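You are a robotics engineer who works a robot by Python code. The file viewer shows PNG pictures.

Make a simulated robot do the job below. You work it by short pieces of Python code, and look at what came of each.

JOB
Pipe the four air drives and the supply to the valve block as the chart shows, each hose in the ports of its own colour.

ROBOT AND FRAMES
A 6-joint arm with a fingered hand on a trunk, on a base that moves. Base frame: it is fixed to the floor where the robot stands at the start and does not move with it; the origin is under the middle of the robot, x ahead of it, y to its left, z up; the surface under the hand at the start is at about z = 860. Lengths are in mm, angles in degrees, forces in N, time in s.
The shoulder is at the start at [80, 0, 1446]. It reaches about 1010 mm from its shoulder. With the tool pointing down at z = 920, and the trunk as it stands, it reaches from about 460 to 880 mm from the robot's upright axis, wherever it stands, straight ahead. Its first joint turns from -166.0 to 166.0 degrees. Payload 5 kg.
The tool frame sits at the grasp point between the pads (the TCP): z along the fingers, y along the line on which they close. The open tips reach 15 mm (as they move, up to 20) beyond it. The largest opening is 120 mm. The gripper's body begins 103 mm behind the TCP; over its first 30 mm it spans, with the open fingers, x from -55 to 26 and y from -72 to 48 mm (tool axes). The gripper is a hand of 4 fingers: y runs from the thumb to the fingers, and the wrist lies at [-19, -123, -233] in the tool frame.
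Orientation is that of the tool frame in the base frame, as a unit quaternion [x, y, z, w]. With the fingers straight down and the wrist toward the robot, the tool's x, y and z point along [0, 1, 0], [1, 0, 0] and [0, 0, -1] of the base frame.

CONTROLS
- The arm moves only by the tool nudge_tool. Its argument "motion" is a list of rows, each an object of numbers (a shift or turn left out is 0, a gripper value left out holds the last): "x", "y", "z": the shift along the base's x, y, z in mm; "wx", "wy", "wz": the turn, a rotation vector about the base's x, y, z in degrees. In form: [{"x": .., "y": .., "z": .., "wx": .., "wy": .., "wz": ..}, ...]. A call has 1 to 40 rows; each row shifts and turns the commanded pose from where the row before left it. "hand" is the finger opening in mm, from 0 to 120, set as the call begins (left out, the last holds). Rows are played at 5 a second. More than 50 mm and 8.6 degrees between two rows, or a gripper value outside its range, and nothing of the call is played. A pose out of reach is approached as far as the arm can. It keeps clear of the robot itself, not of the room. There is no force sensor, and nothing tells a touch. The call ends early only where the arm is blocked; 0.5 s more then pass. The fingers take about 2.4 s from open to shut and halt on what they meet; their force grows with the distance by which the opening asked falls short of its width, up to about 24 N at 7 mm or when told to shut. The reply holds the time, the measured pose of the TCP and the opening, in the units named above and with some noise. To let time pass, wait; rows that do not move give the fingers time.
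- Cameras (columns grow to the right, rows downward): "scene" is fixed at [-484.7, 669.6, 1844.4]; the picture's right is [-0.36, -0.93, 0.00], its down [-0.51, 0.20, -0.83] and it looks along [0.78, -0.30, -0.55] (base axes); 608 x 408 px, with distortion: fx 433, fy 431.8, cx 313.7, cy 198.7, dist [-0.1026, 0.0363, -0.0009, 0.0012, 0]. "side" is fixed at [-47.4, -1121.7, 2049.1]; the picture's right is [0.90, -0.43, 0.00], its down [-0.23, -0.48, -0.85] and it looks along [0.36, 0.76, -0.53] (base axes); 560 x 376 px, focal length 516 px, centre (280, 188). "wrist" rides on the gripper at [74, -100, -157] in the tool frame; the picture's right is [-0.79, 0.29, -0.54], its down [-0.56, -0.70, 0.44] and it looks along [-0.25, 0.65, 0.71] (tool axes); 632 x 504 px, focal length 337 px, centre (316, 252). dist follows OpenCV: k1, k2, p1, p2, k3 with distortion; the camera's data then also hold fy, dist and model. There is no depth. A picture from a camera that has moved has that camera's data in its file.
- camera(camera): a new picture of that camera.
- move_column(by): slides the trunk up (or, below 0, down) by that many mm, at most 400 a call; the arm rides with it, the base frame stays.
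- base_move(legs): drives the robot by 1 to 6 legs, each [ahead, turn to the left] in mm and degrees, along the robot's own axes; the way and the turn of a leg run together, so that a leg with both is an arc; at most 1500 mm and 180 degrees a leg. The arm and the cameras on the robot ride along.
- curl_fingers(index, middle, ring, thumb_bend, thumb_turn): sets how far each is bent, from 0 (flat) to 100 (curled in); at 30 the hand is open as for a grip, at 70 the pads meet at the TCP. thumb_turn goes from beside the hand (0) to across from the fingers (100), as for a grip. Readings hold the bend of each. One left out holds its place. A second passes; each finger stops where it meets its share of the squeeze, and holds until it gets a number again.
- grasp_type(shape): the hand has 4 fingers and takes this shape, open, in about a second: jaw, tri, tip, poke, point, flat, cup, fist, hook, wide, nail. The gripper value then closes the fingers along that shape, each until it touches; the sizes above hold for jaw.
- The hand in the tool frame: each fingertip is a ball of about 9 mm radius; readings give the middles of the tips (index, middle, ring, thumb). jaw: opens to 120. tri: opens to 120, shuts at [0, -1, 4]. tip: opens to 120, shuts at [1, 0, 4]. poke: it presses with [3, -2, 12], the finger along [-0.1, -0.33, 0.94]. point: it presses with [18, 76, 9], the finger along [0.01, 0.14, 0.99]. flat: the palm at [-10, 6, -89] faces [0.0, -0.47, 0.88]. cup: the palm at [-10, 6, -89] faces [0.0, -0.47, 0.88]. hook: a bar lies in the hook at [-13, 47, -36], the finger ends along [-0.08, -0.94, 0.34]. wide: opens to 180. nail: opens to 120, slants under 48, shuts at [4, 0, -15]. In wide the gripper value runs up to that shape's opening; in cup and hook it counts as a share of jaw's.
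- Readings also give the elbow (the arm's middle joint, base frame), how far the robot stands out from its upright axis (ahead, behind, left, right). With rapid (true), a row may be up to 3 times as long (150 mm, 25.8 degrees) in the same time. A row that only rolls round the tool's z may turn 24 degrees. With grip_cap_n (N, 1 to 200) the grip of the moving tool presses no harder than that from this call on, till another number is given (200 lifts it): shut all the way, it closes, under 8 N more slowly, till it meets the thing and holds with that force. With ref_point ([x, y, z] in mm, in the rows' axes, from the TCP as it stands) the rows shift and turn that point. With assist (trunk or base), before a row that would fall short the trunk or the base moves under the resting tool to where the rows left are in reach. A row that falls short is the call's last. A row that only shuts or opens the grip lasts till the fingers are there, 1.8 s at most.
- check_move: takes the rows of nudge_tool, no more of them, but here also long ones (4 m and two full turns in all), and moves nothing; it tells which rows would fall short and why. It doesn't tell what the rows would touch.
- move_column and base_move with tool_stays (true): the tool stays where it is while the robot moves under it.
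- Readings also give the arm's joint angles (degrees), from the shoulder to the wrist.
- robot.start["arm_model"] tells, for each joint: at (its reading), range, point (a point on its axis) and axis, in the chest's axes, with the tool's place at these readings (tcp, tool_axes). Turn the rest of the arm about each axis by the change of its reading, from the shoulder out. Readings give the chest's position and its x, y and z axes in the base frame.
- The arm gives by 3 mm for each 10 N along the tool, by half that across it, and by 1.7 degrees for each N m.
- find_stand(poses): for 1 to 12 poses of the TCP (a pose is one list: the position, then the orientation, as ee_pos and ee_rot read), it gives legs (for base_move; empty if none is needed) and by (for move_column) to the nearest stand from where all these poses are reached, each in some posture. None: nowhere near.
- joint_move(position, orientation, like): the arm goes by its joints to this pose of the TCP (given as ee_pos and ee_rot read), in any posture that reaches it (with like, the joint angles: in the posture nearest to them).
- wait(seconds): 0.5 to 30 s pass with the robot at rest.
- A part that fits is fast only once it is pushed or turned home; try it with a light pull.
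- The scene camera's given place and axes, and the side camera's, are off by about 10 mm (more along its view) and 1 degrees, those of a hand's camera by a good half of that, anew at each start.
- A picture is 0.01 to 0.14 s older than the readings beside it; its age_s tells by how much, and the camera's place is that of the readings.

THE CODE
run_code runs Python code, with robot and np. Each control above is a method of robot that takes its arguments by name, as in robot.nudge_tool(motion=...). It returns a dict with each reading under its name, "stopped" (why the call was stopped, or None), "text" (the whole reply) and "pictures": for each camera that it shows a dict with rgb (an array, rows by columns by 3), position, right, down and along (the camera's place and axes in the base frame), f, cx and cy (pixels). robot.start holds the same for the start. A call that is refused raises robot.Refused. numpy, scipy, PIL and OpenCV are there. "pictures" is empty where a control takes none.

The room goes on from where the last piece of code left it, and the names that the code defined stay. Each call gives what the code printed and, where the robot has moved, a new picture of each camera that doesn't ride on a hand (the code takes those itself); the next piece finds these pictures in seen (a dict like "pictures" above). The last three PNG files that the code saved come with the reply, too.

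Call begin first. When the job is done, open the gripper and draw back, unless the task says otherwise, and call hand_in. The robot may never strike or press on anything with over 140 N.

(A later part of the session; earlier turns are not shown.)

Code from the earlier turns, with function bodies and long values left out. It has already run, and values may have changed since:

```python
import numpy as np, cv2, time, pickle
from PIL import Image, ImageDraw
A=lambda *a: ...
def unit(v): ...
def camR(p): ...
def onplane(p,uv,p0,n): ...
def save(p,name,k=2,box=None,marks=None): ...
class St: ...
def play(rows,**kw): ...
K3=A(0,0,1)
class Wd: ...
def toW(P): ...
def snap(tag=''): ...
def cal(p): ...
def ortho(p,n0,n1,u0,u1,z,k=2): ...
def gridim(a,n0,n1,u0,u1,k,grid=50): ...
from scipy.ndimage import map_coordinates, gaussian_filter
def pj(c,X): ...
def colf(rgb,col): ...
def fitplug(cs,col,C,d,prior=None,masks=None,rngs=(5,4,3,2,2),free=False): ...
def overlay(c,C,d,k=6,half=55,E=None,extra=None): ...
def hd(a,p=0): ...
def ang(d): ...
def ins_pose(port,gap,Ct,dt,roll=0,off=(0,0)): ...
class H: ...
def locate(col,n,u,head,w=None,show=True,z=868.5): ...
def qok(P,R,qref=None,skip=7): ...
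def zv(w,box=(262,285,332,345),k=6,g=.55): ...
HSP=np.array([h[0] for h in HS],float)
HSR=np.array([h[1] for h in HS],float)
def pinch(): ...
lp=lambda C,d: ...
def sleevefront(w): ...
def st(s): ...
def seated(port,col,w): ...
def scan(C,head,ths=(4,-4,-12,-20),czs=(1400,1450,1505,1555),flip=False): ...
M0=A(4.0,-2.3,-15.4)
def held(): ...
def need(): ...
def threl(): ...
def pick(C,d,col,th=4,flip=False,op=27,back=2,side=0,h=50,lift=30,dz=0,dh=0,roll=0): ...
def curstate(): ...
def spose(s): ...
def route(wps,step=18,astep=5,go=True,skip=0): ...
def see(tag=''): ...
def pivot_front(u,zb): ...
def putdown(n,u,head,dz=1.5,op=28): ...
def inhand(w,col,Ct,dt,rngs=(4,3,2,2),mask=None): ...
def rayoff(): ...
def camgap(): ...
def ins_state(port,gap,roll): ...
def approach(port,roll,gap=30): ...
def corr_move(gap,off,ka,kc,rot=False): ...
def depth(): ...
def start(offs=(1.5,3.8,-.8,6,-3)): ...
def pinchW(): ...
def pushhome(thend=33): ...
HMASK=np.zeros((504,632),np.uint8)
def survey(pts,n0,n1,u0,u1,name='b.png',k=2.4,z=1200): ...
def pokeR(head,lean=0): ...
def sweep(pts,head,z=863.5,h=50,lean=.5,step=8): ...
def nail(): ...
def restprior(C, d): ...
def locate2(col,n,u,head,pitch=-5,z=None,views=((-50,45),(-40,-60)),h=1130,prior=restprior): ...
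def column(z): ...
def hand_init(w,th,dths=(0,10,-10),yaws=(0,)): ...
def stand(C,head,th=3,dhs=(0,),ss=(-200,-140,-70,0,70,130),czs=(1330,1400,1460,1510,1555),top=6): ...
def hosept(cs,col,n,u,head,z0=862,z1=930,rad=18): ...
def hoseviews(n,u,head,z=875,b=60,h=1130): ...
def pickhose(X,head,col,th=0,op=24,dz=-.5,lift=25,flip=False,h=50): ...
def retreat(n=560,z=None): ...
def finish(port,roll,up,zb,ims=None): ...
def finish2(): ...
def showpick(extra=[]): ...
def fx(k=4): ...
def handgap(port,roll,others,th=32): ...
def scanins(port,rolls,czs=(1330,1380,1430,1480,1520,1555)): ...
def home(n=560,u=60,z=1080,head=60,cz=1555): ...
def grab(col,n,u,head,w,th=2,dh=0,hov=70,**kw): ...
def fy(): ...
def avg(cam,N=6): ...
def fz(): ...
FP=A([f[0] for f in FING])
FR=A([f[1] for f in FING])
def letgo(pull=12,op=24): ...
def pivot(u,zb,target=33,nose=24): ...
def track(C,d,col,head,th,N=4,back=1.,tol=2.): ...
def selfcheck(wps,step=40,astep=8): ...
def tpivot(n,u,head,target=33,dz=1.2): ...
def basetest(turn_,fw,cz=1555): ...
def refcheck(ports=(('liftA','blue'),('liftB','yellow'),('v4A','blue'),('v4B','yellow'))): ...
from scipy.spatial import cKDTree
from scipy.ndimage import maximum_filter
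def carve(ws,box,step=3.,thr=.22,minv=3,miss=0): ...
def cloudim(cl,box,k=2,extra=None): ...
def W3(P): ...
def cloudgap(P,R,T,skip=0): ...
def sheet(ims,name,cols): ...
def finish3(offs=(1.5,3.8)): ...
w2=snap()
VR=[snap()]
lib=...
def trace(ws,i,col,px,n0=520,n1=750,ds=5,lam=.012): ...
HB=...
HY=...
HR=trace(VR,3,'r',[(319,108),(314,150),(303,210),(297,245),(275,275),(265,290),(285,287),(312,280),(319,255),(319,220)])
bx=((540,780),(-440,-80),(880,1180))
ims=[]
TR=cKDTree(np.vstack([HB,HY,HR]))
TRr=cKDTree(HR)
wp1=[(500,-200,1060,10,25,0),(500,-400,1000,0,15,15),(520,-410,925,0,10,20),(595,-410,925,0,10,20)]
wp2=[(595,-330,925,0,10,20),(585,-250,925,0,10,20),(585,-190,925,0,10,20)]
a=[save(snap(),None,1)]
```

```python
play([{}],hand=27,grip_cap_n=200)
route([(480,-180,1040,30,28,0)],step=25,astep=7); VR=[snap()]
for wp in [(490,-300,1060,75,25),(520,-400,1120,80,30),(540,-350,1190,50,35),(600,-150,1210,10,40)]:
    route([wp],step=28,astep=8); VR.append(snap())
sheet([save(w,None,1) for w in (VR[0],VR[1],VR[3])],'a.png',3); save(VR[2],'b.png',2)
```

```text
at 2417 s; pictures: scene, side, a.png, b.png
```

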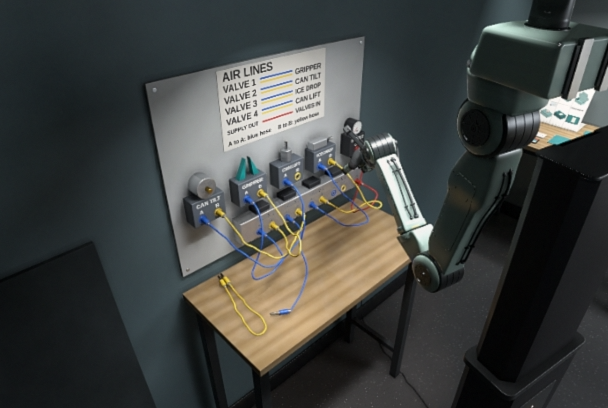

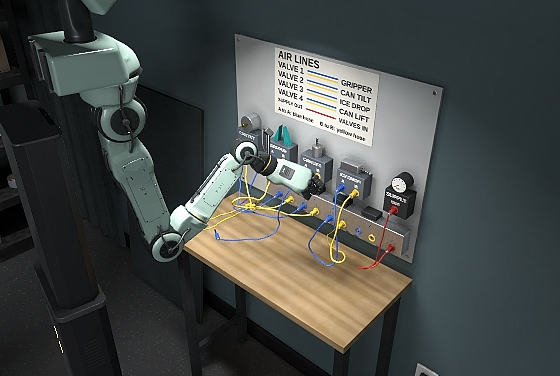

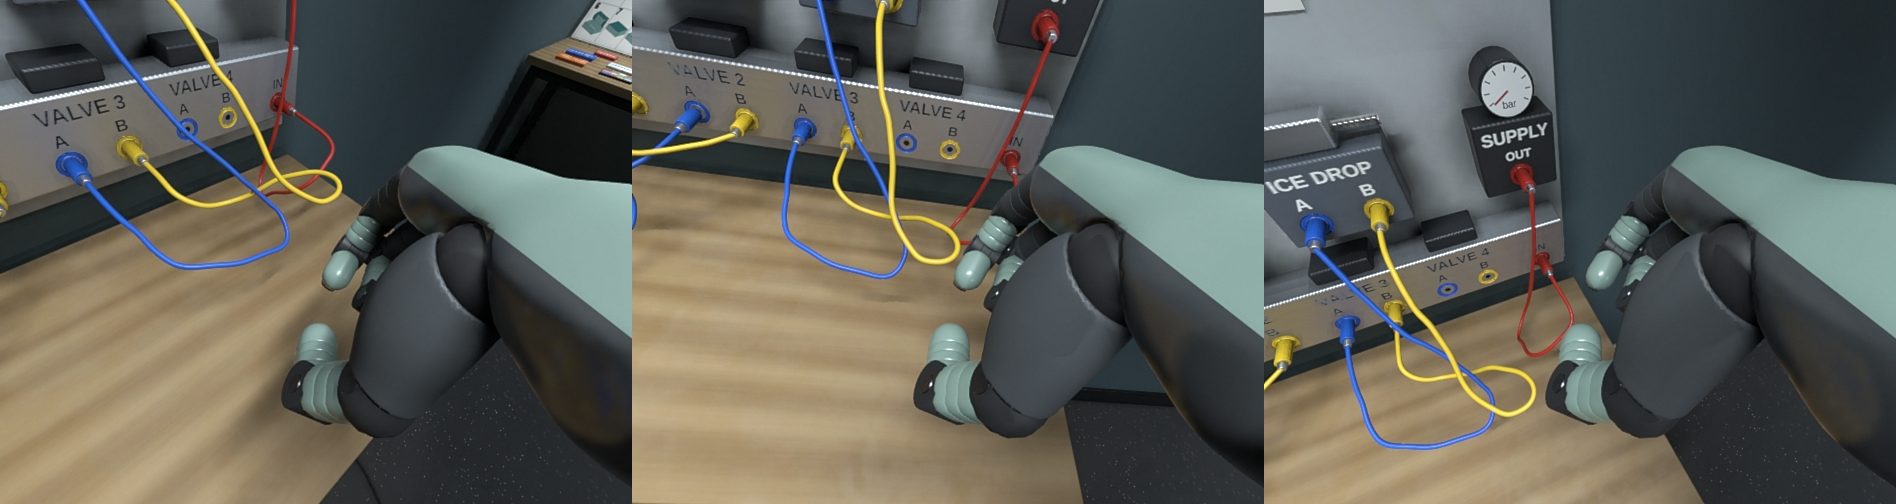

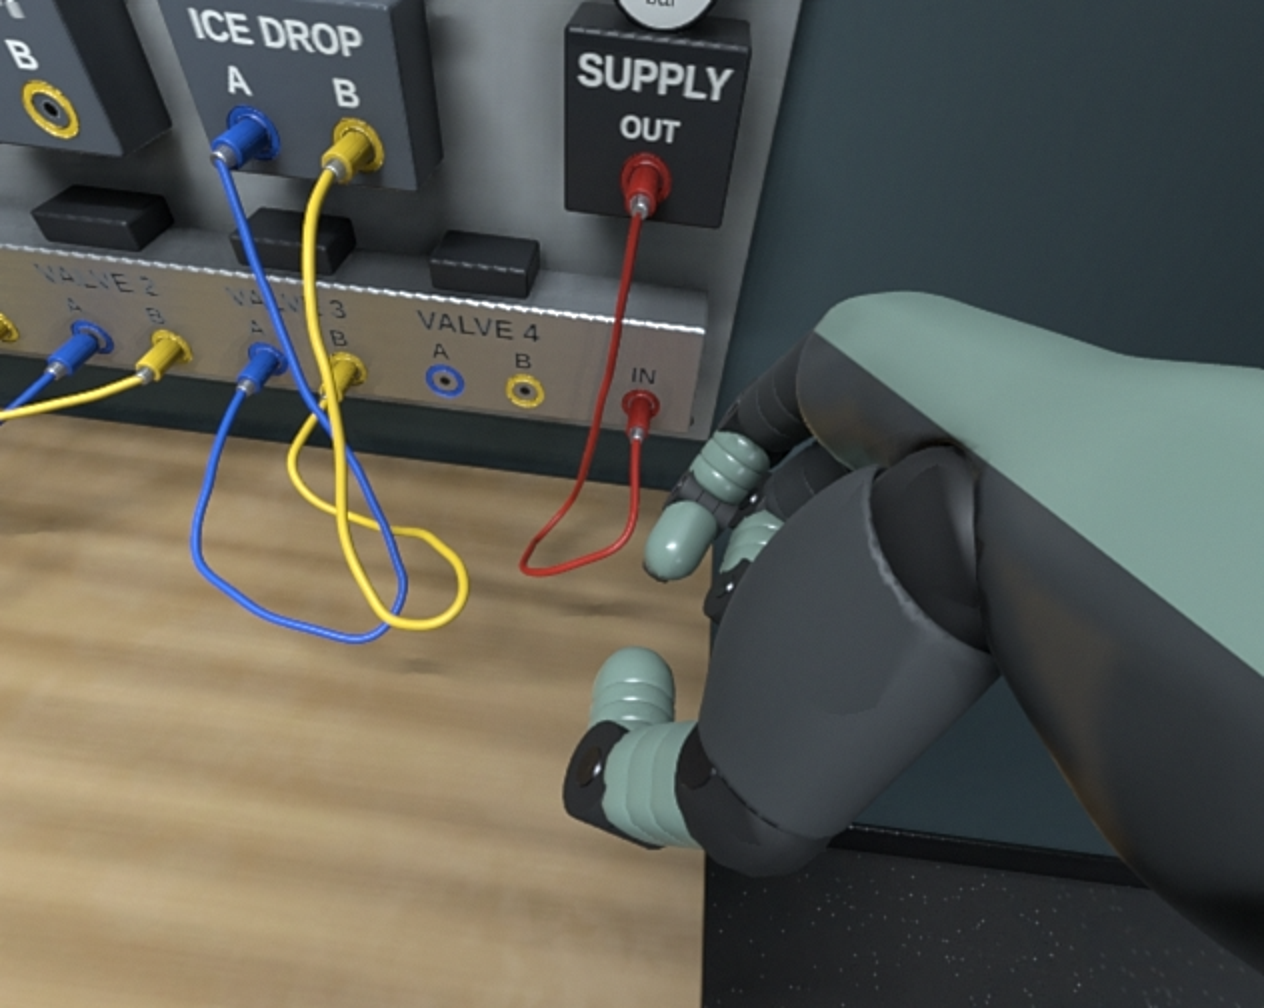

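```python
HB=trace(VR,2,'b',A(*[(222,168),(250,250),(285,350),(318,408),(358,470),(395,550),(403,595),(385,628),(355,640),(300,628),(245,605),(200,562),(198,520),(215,450),(240,395)])/2)
HY=trace(VR,2,'y',A(*[(330,178),(312,220),(310,300),(325,370),(338,440),(343,520),(358,575),(392,620),(425,626),(456,608),(462,575),(430,538),(380,525),(330,510),(298,485),(295,450),(320,410)])/2)
for h in (HB,HY): print(len(h)*4,[tuple(int(v) for v in p) for p in toW(h[::8])])
TR=cKDTree(np.vstack([HB,HY,HR])); TS={k:cKDTree(v) for k,v in dict(b=HB,y=HY,r=HR).items()}
def gaps(P,R,dt=None):
    X=np.vstack([P+FP@R.T,P+HSP[7:]@R.T]); r=np.r_[FR,HSR[7:]]; o={}
    for k,T in TS.items():
        d=T.query(X)[0]-r-3; o[k]=(round(d.min()),int(d.argmin()))
    if dt is not None:
        Xp=P+(M0+np.arange(-24,42,6)[:,None]*dt)@R.T; o['plug']=round(TR.query(Xp)[0].min()-10)
    return o
print(np.c_[FP,FR].round().astype(int).tolist())
for port,rolls,oth in (('v4A',(15,30,45,60),['v3B']),('v4B',(5,15,30,45),['v4A','IN'])):
  for ro in rolls:
    print(port,ro,handgap(port,ro,oth))
    for gap,th in ((30,25),(5,25),(-27,33)):
        dt=A(np.cos(np.radians(th)),0,np.sin(np.radians(th))); P,R=ins_pose(port,gap,M0,dt,ro); q,m=qok(P,R); print('   ',gap,gaps(P,R,dt),round(m),q.round())
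```

```text
472 [(727, -174, 1130), (715, -182, 1102), (700, -192, 1076), (683, -203, 1051), (669, -219, 1027), (659, -236, 1003), (641, -252, 982), (621, -264, 961), (595, -254, 947), (591, -224, 951), (597, -193, 954), (609, -164, 960), (633, -146, 969), (663, -140, 978), (694, -134, 984)]
472 [(722, -225, 1134), (694, -228, 1120), (670, -232, 1099), (651, -242, 1075), (632, -247, 1051), (614, -250, 1024), (594, -263, 1004), (577, -286, 994), (591, -310, 999), (618, -295, 996), (636, -271, 988), (649, -245, 974), (660, -216, 967), (669, -192, 982), (698, -185, 990)]
[[5, 11, -15, 10], [7, 21, -17, 10], [9, 31, -19, 10], [9, 41, -29, 10], [9, 52, -40, 12], [9, 52, -55, 12], [5, 50, -72, 14], [5, 45, -95, 16], [-14, 40, -40, 11], [-36, 38, -45, 11], [-40, 50, -70, 13], [3, -16, -16, 10], [3, -28, -19, 10], [3, -41, -22, 12], [2, -46, -38, 12], [0, -52, -58, 16], [0, -45, -75, 24], [0, -45, -100, 30], [-15, 0, -110, 40], [-15, -40, -135, 42], [74, -100, -157, 25]]
v4A 15 ({'v3B': (17, 13)}, 19)
    30 {'b': (-18, 21), 'y': (-20, 17), 'r': (49, 9), 'plug': 9} 45 [ 11.  21.   0.  78. -13. -70.  78.]
    5 {'b': (-7, 16), 'y': (-29, 19), 'r': (38, 4), 'plug': 29} 33 [ 10.  25.   0.  72. -14. -69.  79.]
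    -27 {'b': (-2, 17), 'y': (-39, 19), 'r': (31, 6), 'plug': 56} 20 [ 10.  26.   0.  68. -14. -59.  85.]
v4A 30 ({'v3B': (26, 13)}, 19)
    30 {'b': (-5, 21), 'y': (-24, 17), 'r': (38, 10), 'plug': 9} 39 [ 17.  25.   0.  73.   2. -76.  74.]
    5 {'b': (3, 21), 'y': (-12, 19), 'r': (34, 5), 'plug': 29} 33 [ 16.  29.   0.  67.   1. -74.  75.]
    -27 {'b': (18, 16), 'y': (-18, 19), 'r': (23, 6), 'plug': 56} 20 [ 14.  29.   0.  63.   3. -65.  80.]
v4A 45 ({'v3B': (36, 13)}, 19)
    30 {'b': (4, 14), 'y': (-2, 17), 'r': (28, 6), 'plug': 9} 34 [ 22.  31.   0.  63.  16. -81.  71.]
    5 {'b': (15, 21), 'y': (7, 17), 'r': (24, 10), 'plug': 29} 33 [ 20.  35.   0.  56.  15. -77.  71.]
    -27 {'b': (30, 21), 'y': (4, 19), 'r': (17, 7), 'plug': 56} 20 [ 19.  35.   0.  54.  17. -69.  76.]
v4A 60 ({'v3B': (45, 12)}, 17)
    30 {'b': (9, 13), 'y': (-5, 23), 'r': (13, 7), 'plug': 9} 33 [ 26.  38.   0.  47.  28. -82.  67.]
    5 {'b': (27, 21), 'y': (11, 23), 'r': (13, 20), 'plug': 29} 27 [ 25.  43.   0.  37.  28. -77.  66.]
    -27 {'b': (35, 23), 'y': (22, 23), 'r': (11, 20), 'plug': 56} 20 [ 23.  43.   0.  36.  31. -70.  70.]
v4B 5 ({'v4A': (1, 13), 'IN': (12, 4)}, 19)
    30 {'b': (14, 21), 'y': (-6, 17), 'r': (21, 4), 'plug': 34} 53 [ 13.  22.   0.  73. -22. -62.  77.]
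    5 {'b': (23, 21), 'y': (-7, 19), 'r': (4, 3), 'plug': 41} 33 [ 12.  26.   0.  67. -23. -61.  79.]
    -27 {'b': (26, 20), 'y': (-13, 25), 'r': (-12, 5), 'plug': 41} 20 [ 12.  27.   0.  62. -23. -51.  86.]
v4B 15 ({'v4A': (7, 13), 'IN': (3, 4)}, 19)
    30 {'b': (24, 21), 'y': (8, 17), 'r': (13, 4), 'plug': 34} 48 [ 17.  25.   0.  71. -11. -67.  73.]
    5 {'b': (31, 21), 'y': (12, 19), 'r': (4, 3), 'plug': 41} 33 [ 15.  29.   0.  65. -12. -65.  75.]
    -27 {'b': (46, 21), 'y': (3, 25), 'r': (-8, 5), 'plug': 41} 20 [ 15.  30.   0.  61. -11. -55.  80.]
v4B 30 ({'v4A': (17, 13), 'IN': (-3, 5)}, 19)
    30 {'b': (35, 13), 'y': (27, 21), 'r': (6, 5), 'plug': 34} 42 [ 21.  30.   0.  65.   4. -73.  69.]
    5 {'b': (45, 21), 'y': (35, 17), 'r': (1, 5), 'plug': 41} 33 [ 20.  34.   0.  58.   3. -70.  70.]
    -27 {'b': (56, 21), 'y': (33, 19), 'r': (-4, 4), 'plug': 41} 20 [ 19.  35.   0.  54.   5. -61.  75.]
v4B 45 ({'v4A': (27, 13), 'IN': (-10, 6)}, 16)
    30 {'b': (42, 13), 'y': (32, 23), 'r': (-4, 6), 'plug': 34} 38 [ 26.  37.   0.  52.  17. -77.  65.]
    5 {'b': (56, 13), 'y': (44, 23), 'r': (-8, 6), 'plug': 41} 26 [ 24.  42.   0.  43.  17. -73.  65.]
    -27 {'b': (67, 21), 'y': (51, 23), 'r': (-8, 6), 'plug': 41} 19 [ 23.  42.   0.  40.  19. -64.  70.]
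at 2417 s; pictures: none, as the robot has not moved
```

```python
wp=[(540,-60,1190,20,35),(480,60,1120,60,15),(470,140,1000,85,5)]
print(route(wp,go=False),selfcheck(wp)[:100]); route(wp,step=25,astep=7); w2=snap()
sheet([gridim(ortho(cal(w2),400,700,0,400,866,2),400,700,0,400,2),save(w2,None,1.1)],'a.png',2)
```

```text
(np.float64(5.0), array([ 507.,    7., 1151.,   42.,   24.,    0.]), array([-12., -12.,   0., 142., -13., -88.,  51.])) would fall short: row 6, 7, 8 (row 6: the arm would meet the robot's body; short by 15.0 mm and 3.0 
Traceback (most recent call last):
  File "code253", line 2, in <module>
    print(route(wp,go=False),selfcheck(wp)[:100]); route(wp,step=25,astep=7); w2=snap()
                                                   ~~~~~^^^^^^^^^^^^^^^^^^^^
Exception: ["out of reach, approached as far as the arm can: row 14 (row 14: the arm would meet the robot's body; short by 12.0 mm and 2.0 degrees)"]
at 2420 s; pictures: scene, side
```

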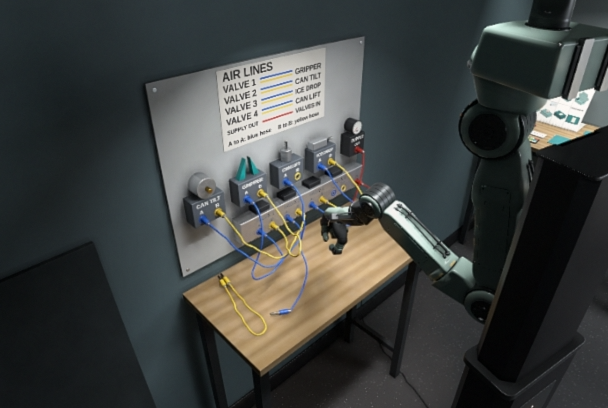

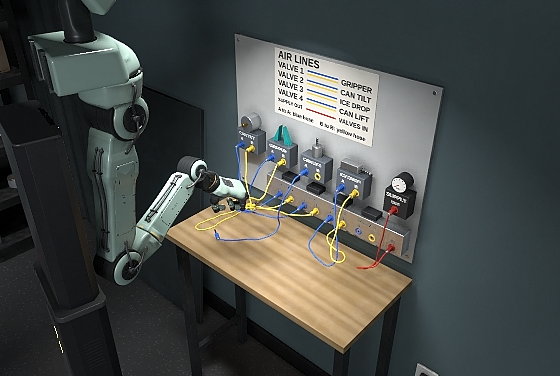

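```python
_route=route
def route(wps,step=18,astep=5,go=True,skip=0):
    if go and np.abs(A(*wps[-1][:3])-curstate()[:3]).max()>70:
        t=selfcheck(wps)
        if not t.startswith('every row'): raise Exception(t)
    return _route(wps,step,astep,go,skip)
print(curstate(),St.q.round())
for wp in ([(490,100,1080,70,0),(485,150,980,85,0),(505,195,870,80,2)],):
    print(route(wp,go=False),selfcheck(wp)[:140])
    wp=wp+[(505,190,900,80,2),(490,120,930,55,2),(510,20,980,25,8),(570,-70,1040,5,20),(680,-82,1085,0,28)]
    print(route(wp,go=False),selfcheck(wp)[:140])
```

```text
[ 476.45   78.43 1089.93   66.09   12.6    -0.26] [-22. -17.   0. 137. -11. -82.  35.]
(np.float64(3.0), array([505., 195., 870.,  80.,   2.,   0.]), array([-43.,  -9.,   0.,  94., -27., -57.,  50.])) every row is in reach
fingertips at the last pose, as now bent (base frame): [[409.0, 386.0, 869.0], [386.0, 363.0, 909.0], [386.0, 341.0, 9
(np.float64(3.0), array([505., 195., 870.,  80.,   2.,   0.]), array([-43.,  -9.,   0.,  94., -27., -57.,  50.])) every row is in reach
fingertips at the last pose, as now bent (base frame): [[666.0, 174.0, 1084.0], [625.0, 187.0, 1113.0], [602.0, 182.0,
at 2420 s; pictures: scene, side
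```

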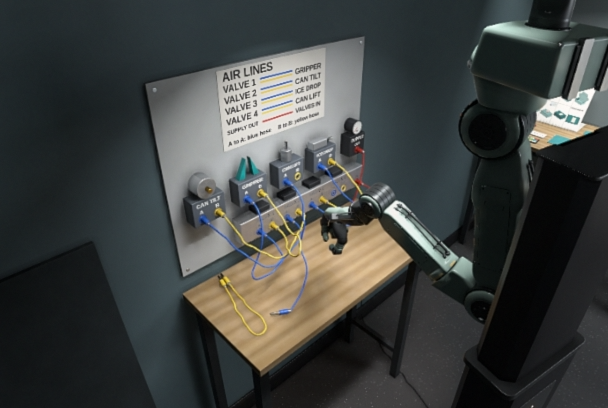

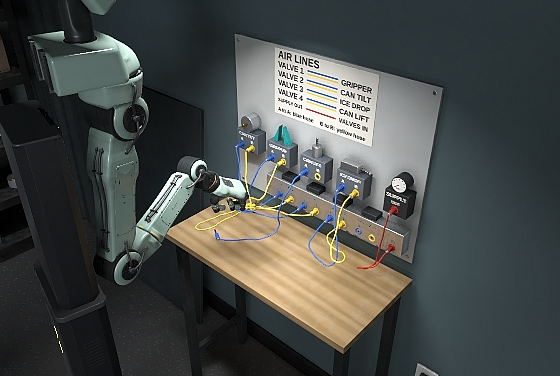

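```python
route([(485,100,1080,70,0),(480,150,1000,85,0)],step=22); w2=snap()
sheet([gridim(ortho(cal(w2),400,700,0,400,866,2),400,700,0,400,2),save(w2,None,1.1)],'a.png',2)
```

```text
at 2422 s; pictures: scene, side, a.png
```

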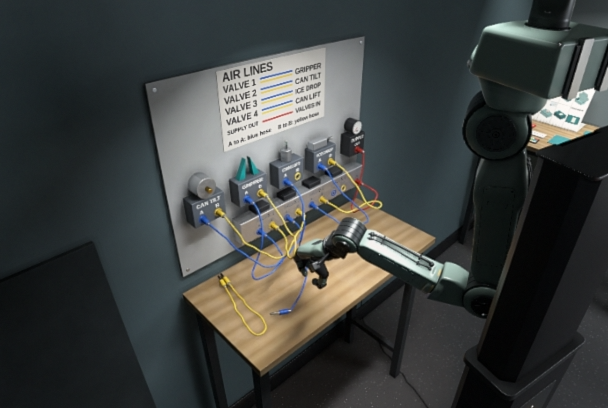

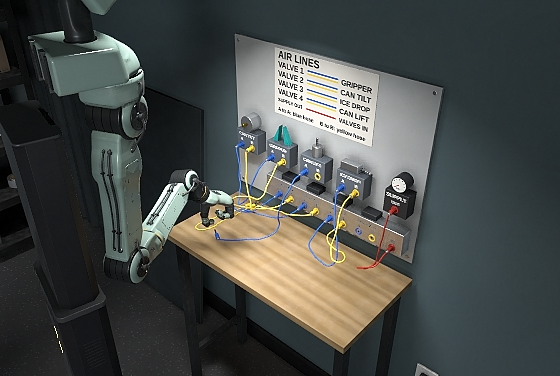

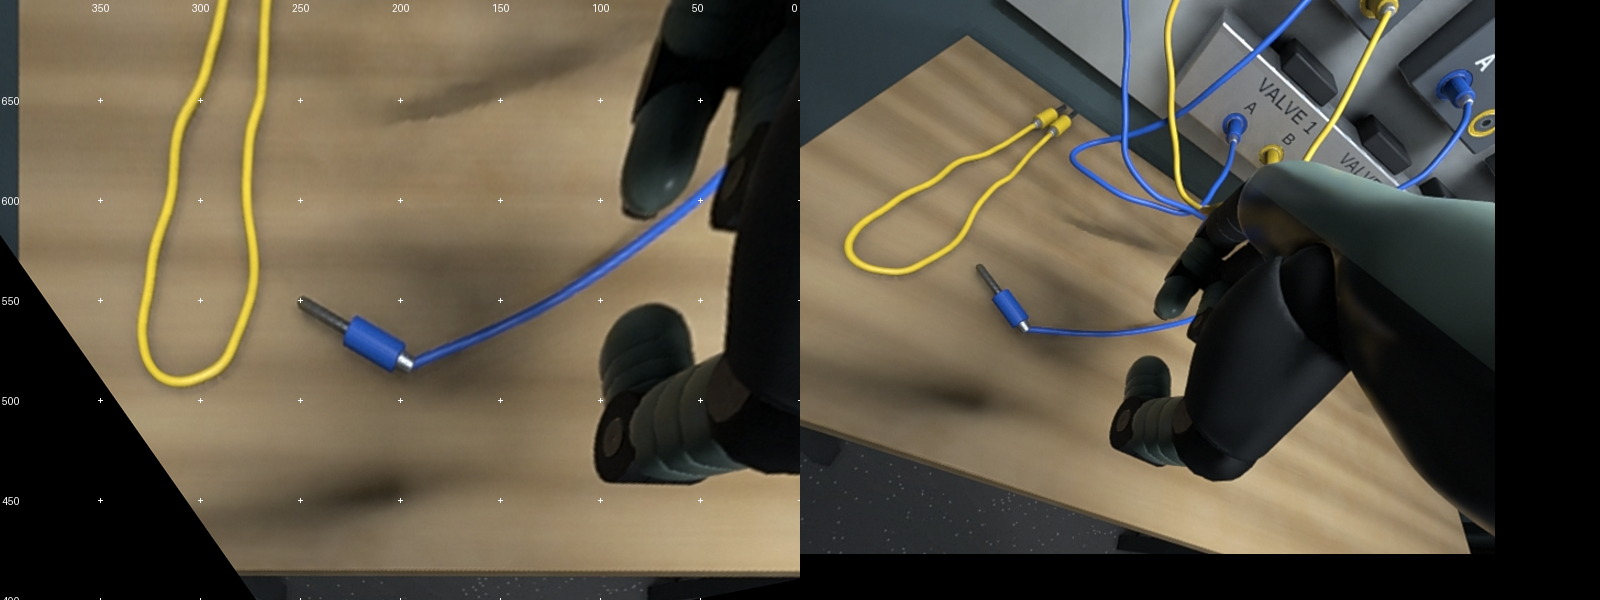

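```python
def grab2(col,n,u,head,w,th=2,dh=0,hov=55,**kw):
    C0,d0=locate(col,n,u,head,w=w); i0=locate.im[1]
    hh=ang(d0)[0]+dh; hh=H.head+(hh-H.head+180)%360-180
    G=toW(C0+K3*hov-hd(hh)*12); play([{}],hand=27,grip_cap_n=200); H.flip=False; route([(*G,hh,th+1)],step=20); w2=snap()
    C,d=fitplug([cal(w),cal(w2)],col,C0,d0,prior=restprior,rngs=(6,4,3,2,2)); print(toW(C),ang(d),'cost %.2f'%fitplug.cost,fitplug.n)
    grab.C,grab.d=C,d; pick.im=[]; i1=overlay(cal(w2),C,d,3.3,50)
    if fitplug.cost>.7 or min(fitplug.n)<40 or np.linalg.norm(C-C0)>4 or C[2]>871.4:
        sheet([i0,i1,save(w2,None,1)],'a.png',3); raise Exception('poor fit')
    try: pick(C,d,col,th=th,dh=dh,**{**dict(back=2.5,op=26,lift=25,h=40),**kw})
    finally: showpick([i1])
    if H.head<-90: H.head%=360
    print(curstate())
grab2('b',527,211,60,w2)
```

```text
plug [527.21 213.24 867.57] [59.87 -0.3 ] cost 0.12 [86]
[528.26 213.26 866.3 ] [59.96 -0.45] cost 0.29 [86, 84]
at [-1.12 -0.38  0.5 ]
in hand: th -4.3 yawoff -2.4 ahead 2.7 low 3.0 cost 0.42 [57]
[525.11 211.93 894.4   59.68   1.88  -0.05]
at 2435 s; pictures: scene, side, a.png
```

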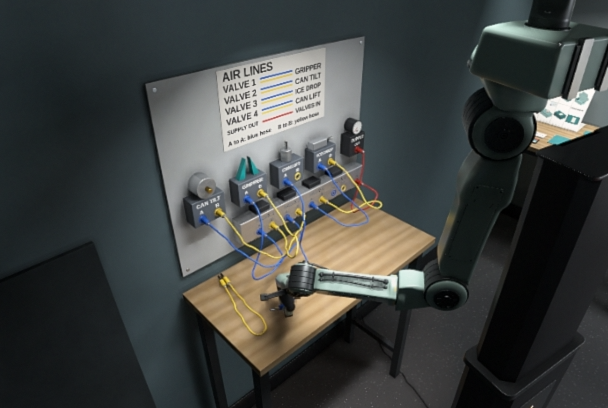

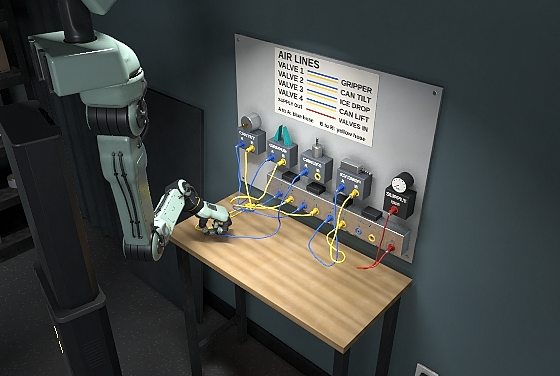

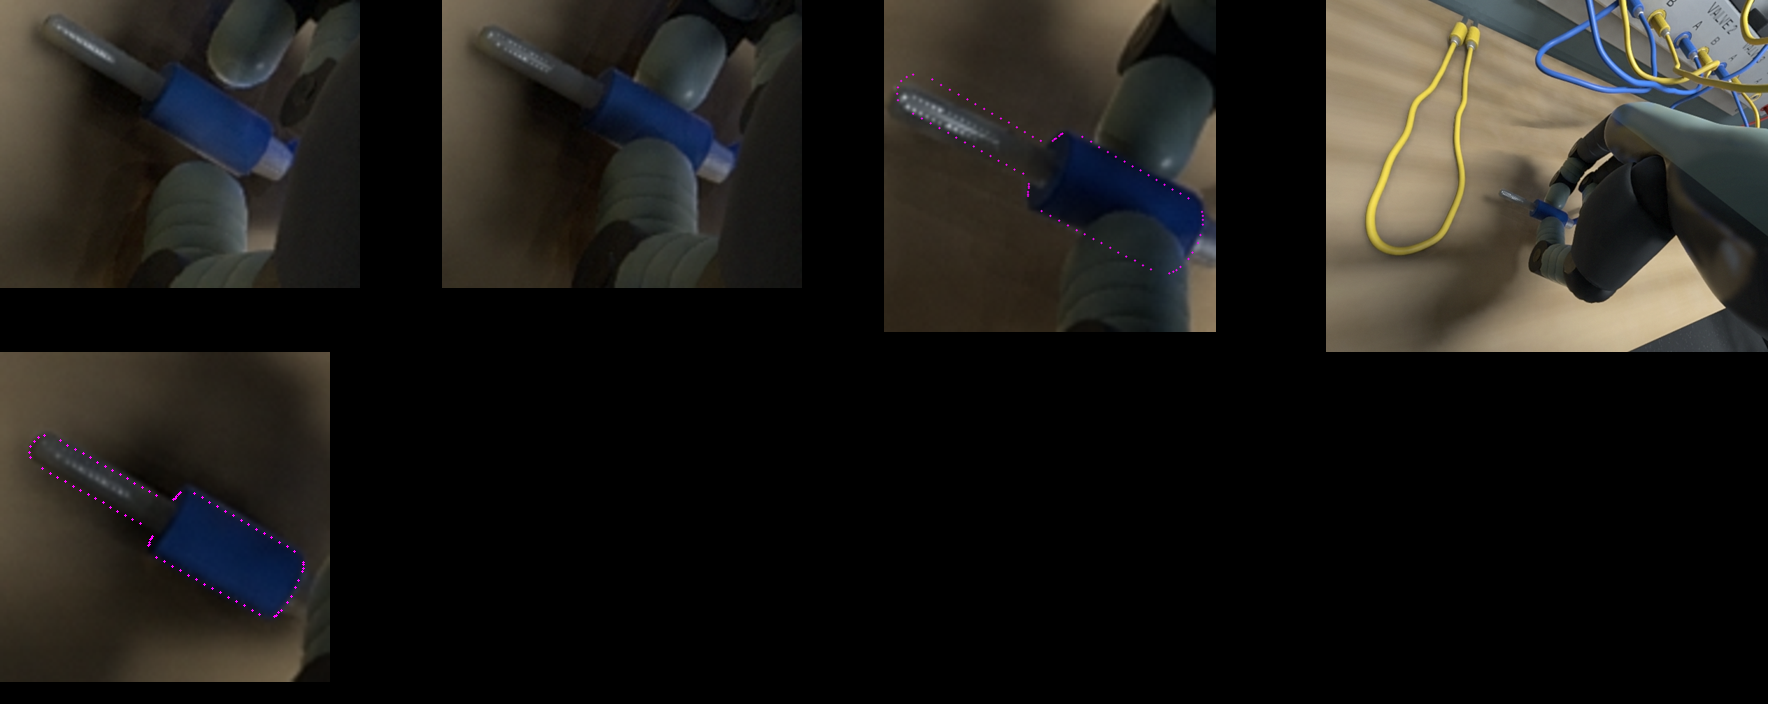

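```python
wp=[(500,205,960,55,2),(490,170,1075,45,4),(495,70,1095,25,10),(540,-50,1095,8,20)]
print(route(wp,go=False)); route(wp,step=18); i0=see('mid'); sheet([i0]+fx(3),'a.png',3)
```

```text
(np.float64(7.1), array([ 495.,   70., 1095.,   25.,   10.,    0.]), array([ -37.,   -4.,    0.,  128.,  -40., -108.,   75.]))
mid in hand: th 3.0 yawoff 3.3 ahead 4.1 low 0.6 cost 0.50 [60]
at 2441 s; pictures: scene, side, a.png
```

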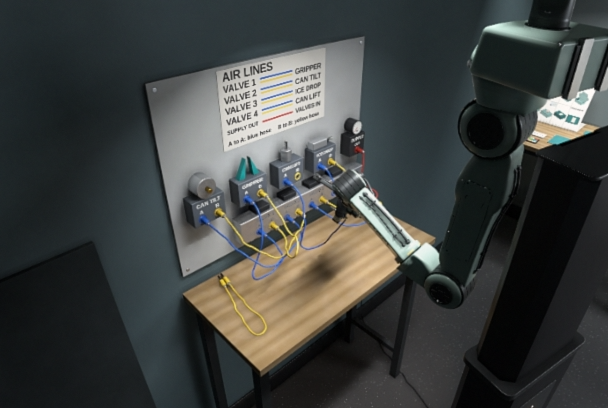

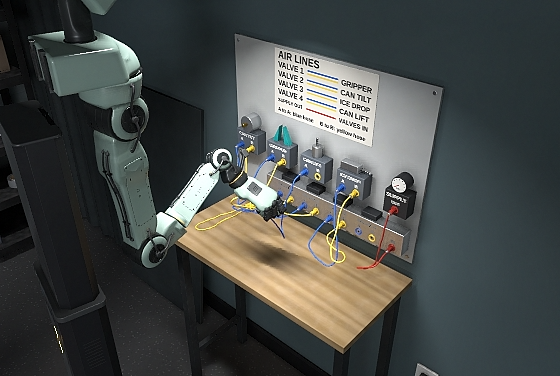

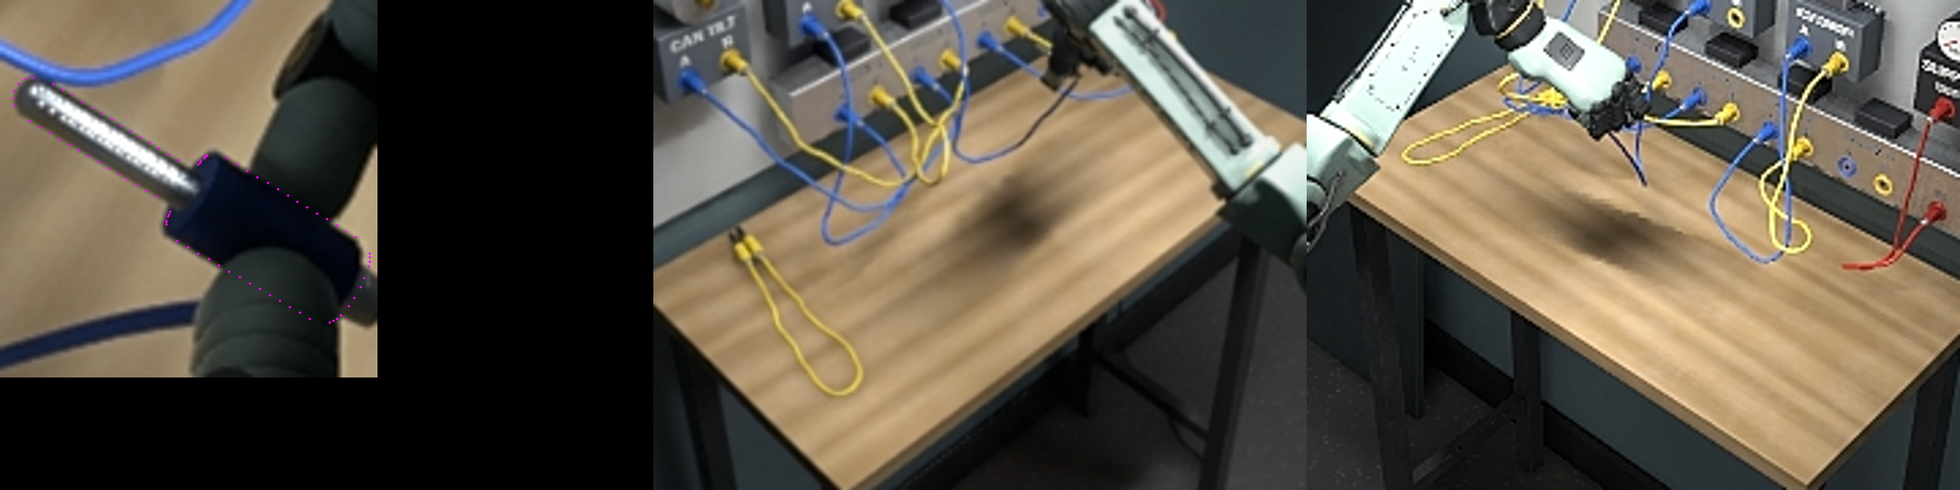

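```python
V4=[(640,-95,1125,0,50,0),(605,-170,1150,0,42,15),(605,-310,1140,0,35,35),(655,-335,1075,0,30,45),(685,-300,1020,0,28,45),(692,-255,995,0,27,45)]
for s in V4:
    P,R=spose(A(*s)); print(s,gaps(P,R,A(.88,0,.47)),round(qok(P,R)[1]))
print(route([(680,-82,1085,0,28),(738,-82,1099,0,60),(704,-82,1091,0,60)]+V4,go=False))
route([(600,-88,1090,0,26),(680,-82,1085,0,28)],step=14); i0=see('pre'); H.d=unit(A(1,0,0.0))
im=pivot(-82,1115.2,target=38); print(curstate())
sheet([i0,zv(pivot.w,(180,220,400,400),2.3,.7),im],'a.png',3)
```

```text
(640, -95, 1125, 0, 50, 0) {'b': (84, 2), 'y': (93, 4), 'r': (236, 4), 'plug': 87} 33
(605, -170, 1150, 0, 42, 15) {'b': (104, 1), 'y': (73, 2), 'r': (191, 4), 'plug': 76} 25
(605, -310, 1140, 0, 35, 35) {'b': (142, 11), 'y': (88, 11), 'r': (115, 2), 'plug': 85} 17
(655, -335, 1075, 0, 30, 45) {'b': (106, 11), 'y': (59, 13), 'r': (57, 2), 'plug': 39} 24
(685, -300, 1020, 0, 28, 45) {'b': (46, 13), 'y': (24, 9), 'r': (24, 5), 'plug': 36} 33
(692, -255, 995, 0, 27, 45) {'b': (8, 14), 'y': (-4, 16), 'r': (33, 6), 'plug': 9} 35
(np.float64(17.2), array([ 605., -310., 1140.,    0.,   35.,   35.]), array([ 29.,  22.,   0., 101.,  12., -98.,  73.]))
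pre in hand: th -0.4 yawoff 0.2 ahead 3.7 low 2.0 cost 0.22 [63]
in hand: th 33.4 yawoff -0.5 ahead 3.2 low 3.2 cost 0.37 [66]
[ 702.57  -81.63 1091.89    0.02   62.16   -0.18]
at 2452 s; pictures: scene, side, a.png
```

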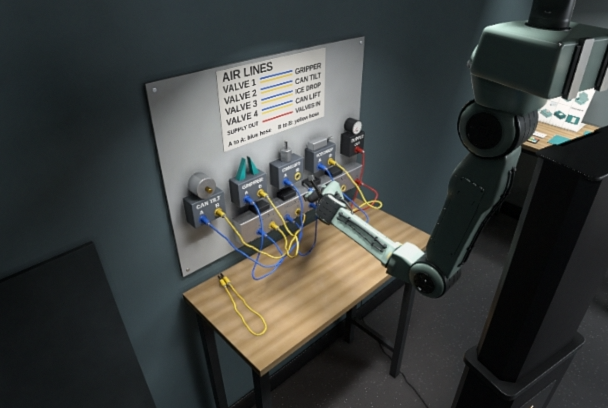

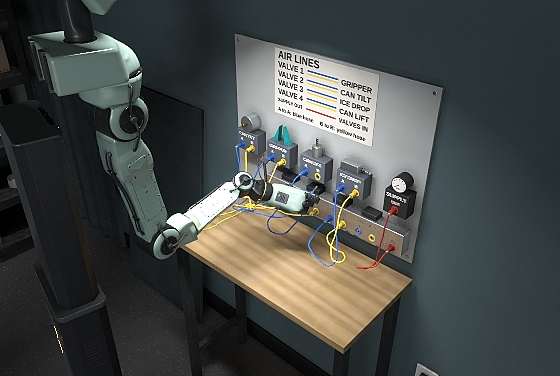

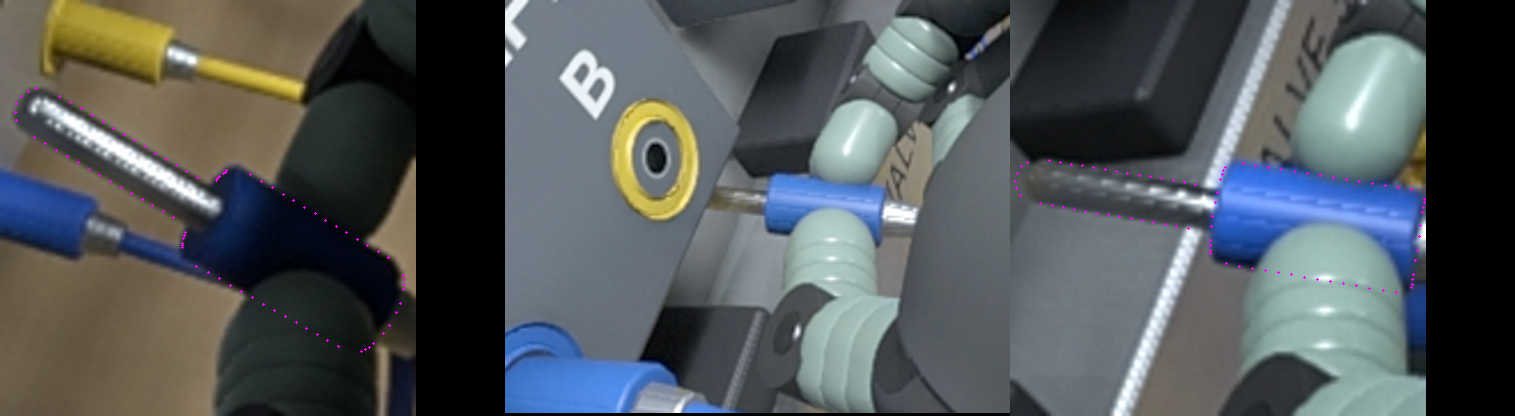

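```python
wp=[(650,-95,1120,0,62,0),(620,-170,1145,0,60,12),(620,-305,1130,0,52,32),(655,-330,1080,0,42,45)]
for s in wp:
    P,R=spose(A(*s)); print(s,gaps(P,R,A(.84,0,.54)),round(qok(P,R)[1]))
print(route(wp,go=False)); route(wp,step=16); i0=see('mid'); sheet([i0,save(H.w,None,1)]+fy()[1:],'a.png',3)
```

```text
(650, -95, 1120, 0, 62, 0) {'b': (76, 2), 'y': (87, 4), 'r': (233, 4), 'plug': 82} 37
(620, -170, 1145, 0, 60, 12) {'b': (90, 0), 'y': (62, 2), 'r': (185, 4), 'plug': 71} 28
(620, -305, 1130, 0, 52, 32) {'b': (125, 13), 'y': (71, 11), 'r': (102, 2), 'plug': 77} 37
(655, -330, 1080, 0, 42, 45) {'b': (104, 11), 'y': (53, 9), 'r': (59, 2), 'plug': 40} 31
(np.float64(28.0), array([ 620., -170., 1145.,    0.,   60.,   12.]), array([  4.,  -3.,   0., 119., -20., -60., 103.]))
mid in hand: th 24.9 yawoff -3.5 ahead 3.6 low 4.7 cost 0.65 [70]
at 2458 s; pictures: scene, side, a.png
```

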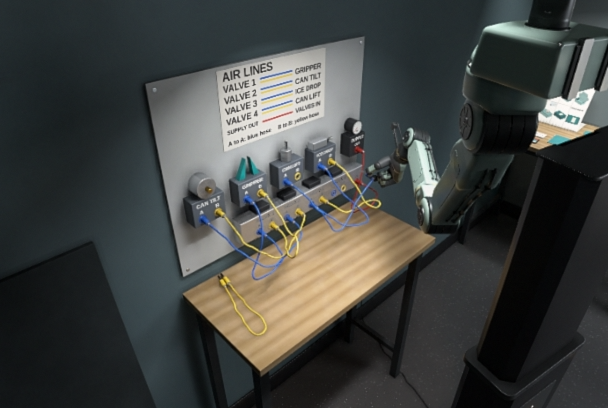

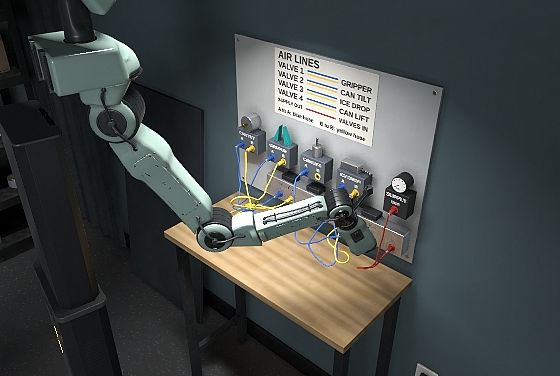

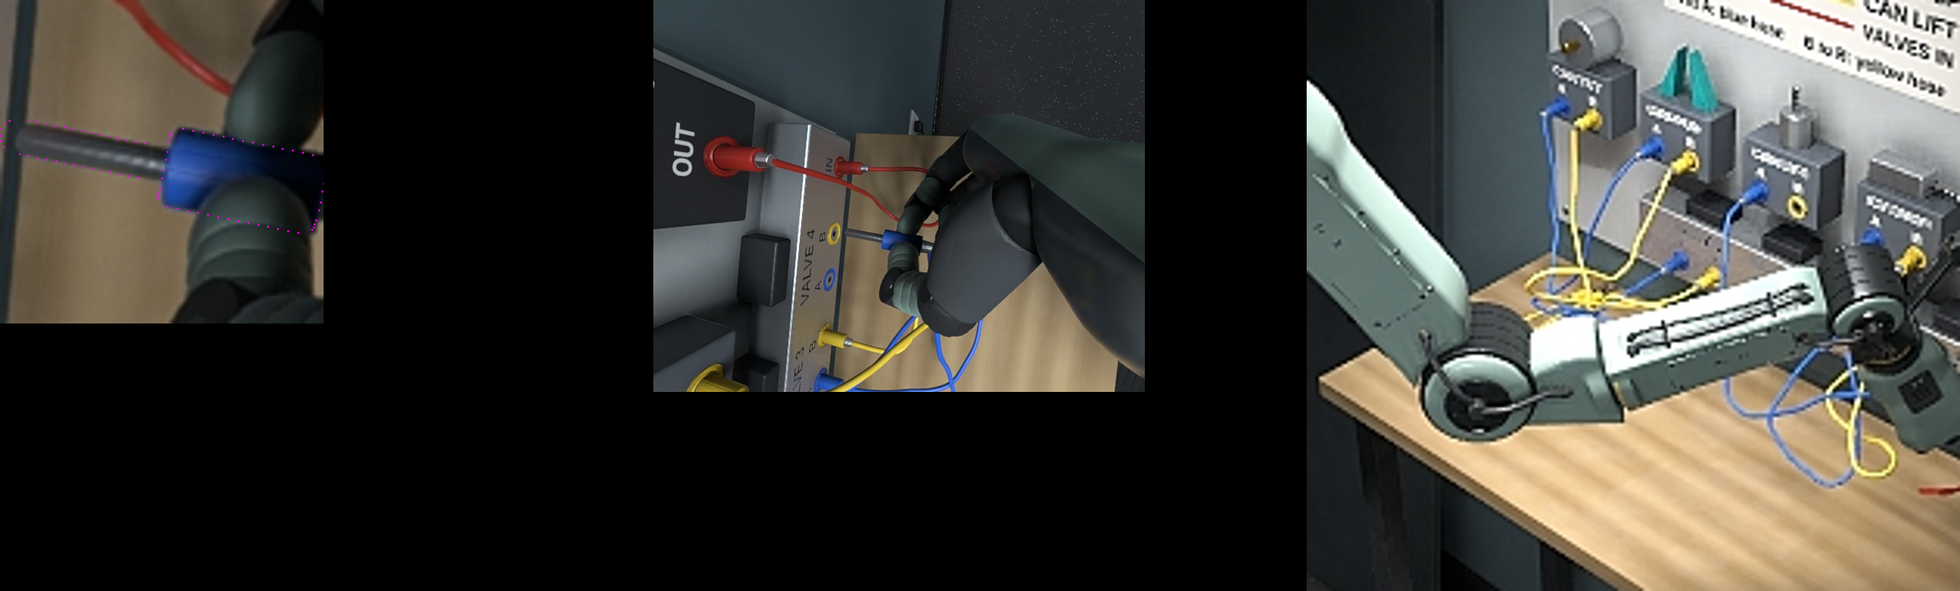

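```python
route([(688,-305,1025,0,32,45)],step=12); i0=see('1'); w0=H.w
route([(698,-270,1002,0,30,45)],step=10); i1=see('2'); w1=H.w
sheet([i0,i1,save(w0,None,.85),save(w1,None,.85)],'a.png',4)
```

```text
1 in hand: th 33.5 yawoff 1.6 ahead 3.5 low 5.9 cost 0.22 [69]
2 in hand: th 33.5 yawoff 1.5 ahead 3.5 low 6.0 cost 0.22 [69]
at 2462 s; pictures: scene, side, a.png
```

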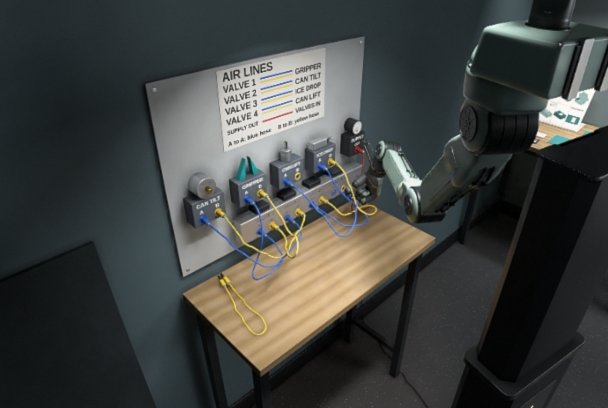

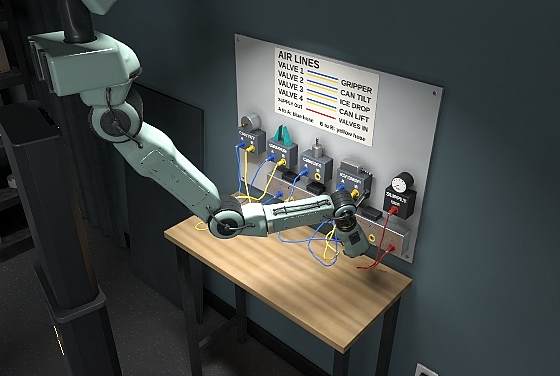

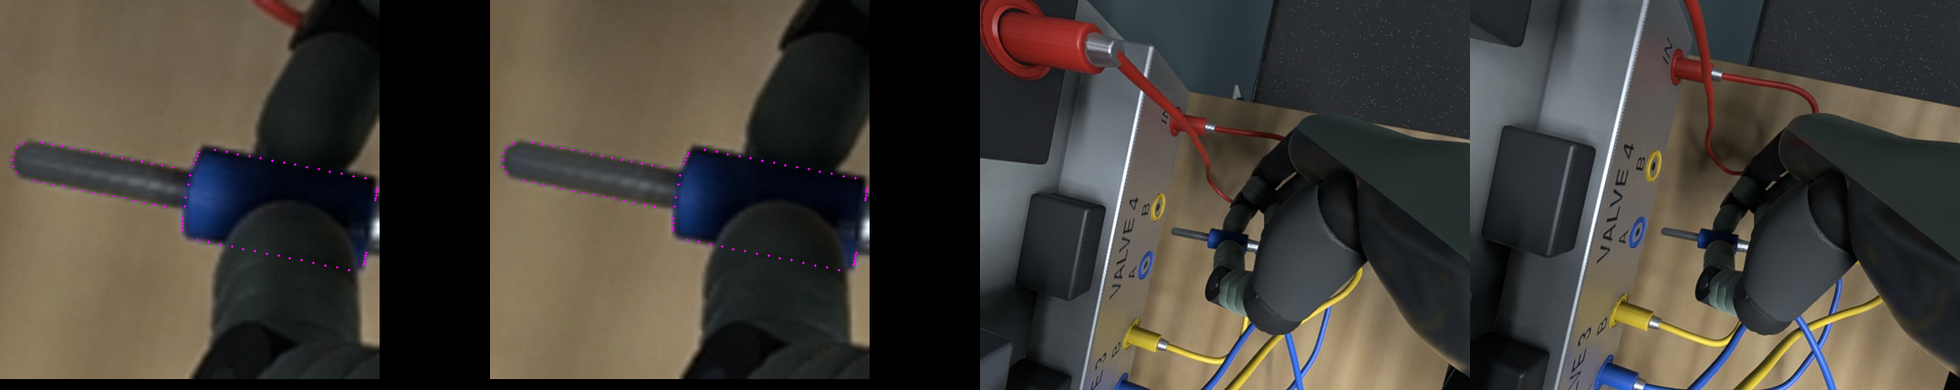

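```python
im=approach('v4A',45,gap=22); print(curstate(),St.q.round())
ok=finish3((1.5,-1.0)); print(curstate(),St.q.round())
```

```text
front in hand: th 33.3 yawoff 1.4 ahead 3.6 low 6.4 cost 0.21 [70]
[ 705.93 -255.58  992.89   -4.93   21.97   45.54] [ 20.  28.   0.  67.  14. -77.  81.]
off 1.5 th 32.3 e [-2.31  0.01 -0.77] along 0.8 clear 50 depth 5.0 pushed 0.2 turned 1.1
a [-29.98  -3.02   3.37] clr 27; 5 [-25.45  -5.28   4.48] clr 25; 5 [-19.86  -3.98   4.39] clr 19; 5 [-16.04  -3.67   4.28] clr 15; 2.5 [-15.37  -3.52   2.78] clr 15; 2.5 [-14.15  -3.29   4.08] clr 13; last [-11.05  -4.19   3.58] clr 11; extra 20.0
[ 690.48 -297.51 1035.87   -5.03   21.92   45.67] [ 24.  31.   0.  70.  15. -83.  79.]
at 2486 s; pictures: scene, side, a.png
```

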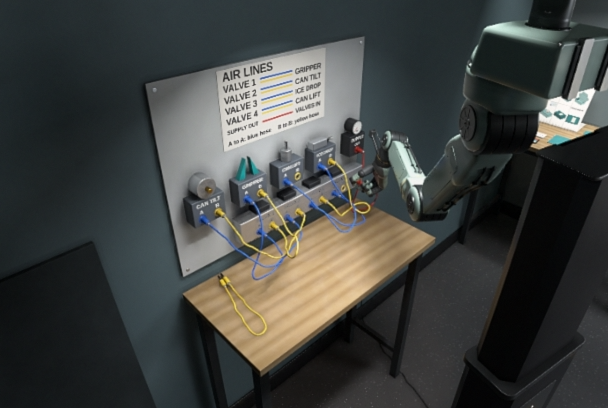

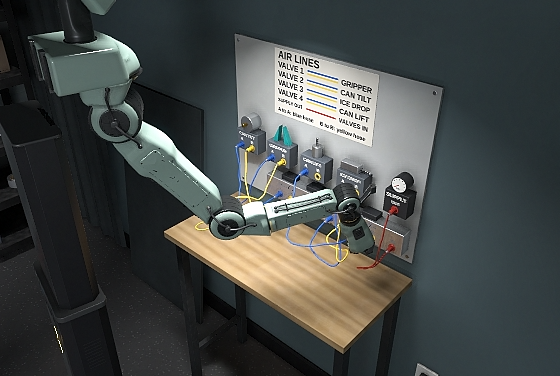

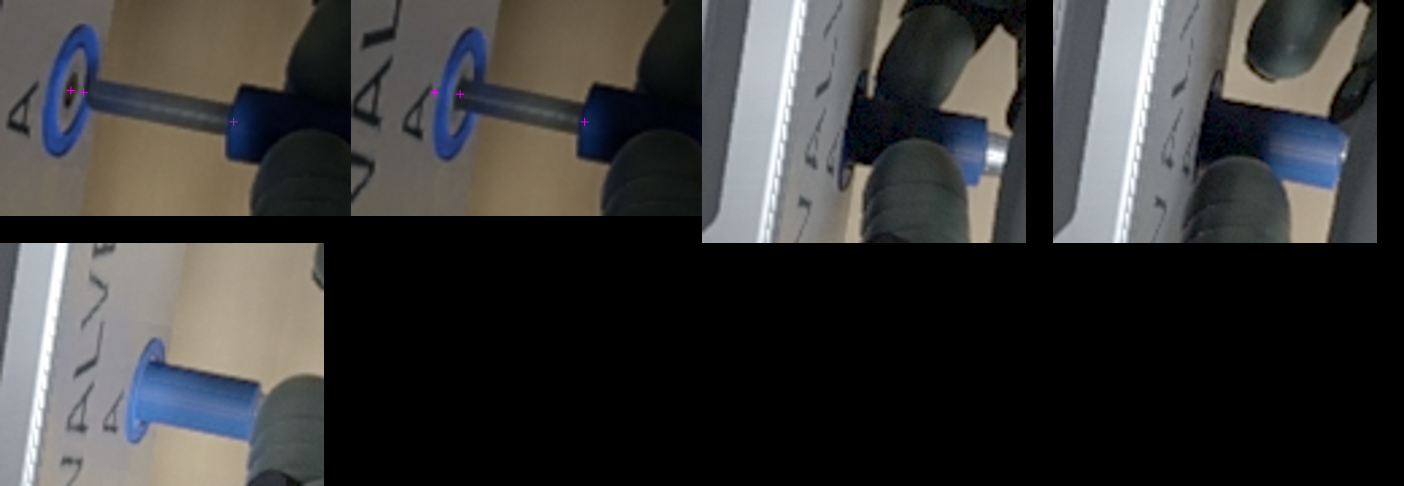

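```python
route([(665,-320,1085,0,30,45),(620,-325,1150,0,38,25)],step=15); VR=[snap()]; a=fx(3)[1]
for wp in [(540,-350,1190,50,35),(520,-400,1120,80,30),(490,-300,1060,75,22),(490,-200,1060,35,22)]:
    route([wp],step=28,astep=8); VR.append(snap())
sheet([a,save(VR[1],None,1),save(VR[3],None,1)],'a.png',3); save(VR[2],'b.png',2)
```

```text
at 2497 s; pictures: scene, side, a.png, b.png
```

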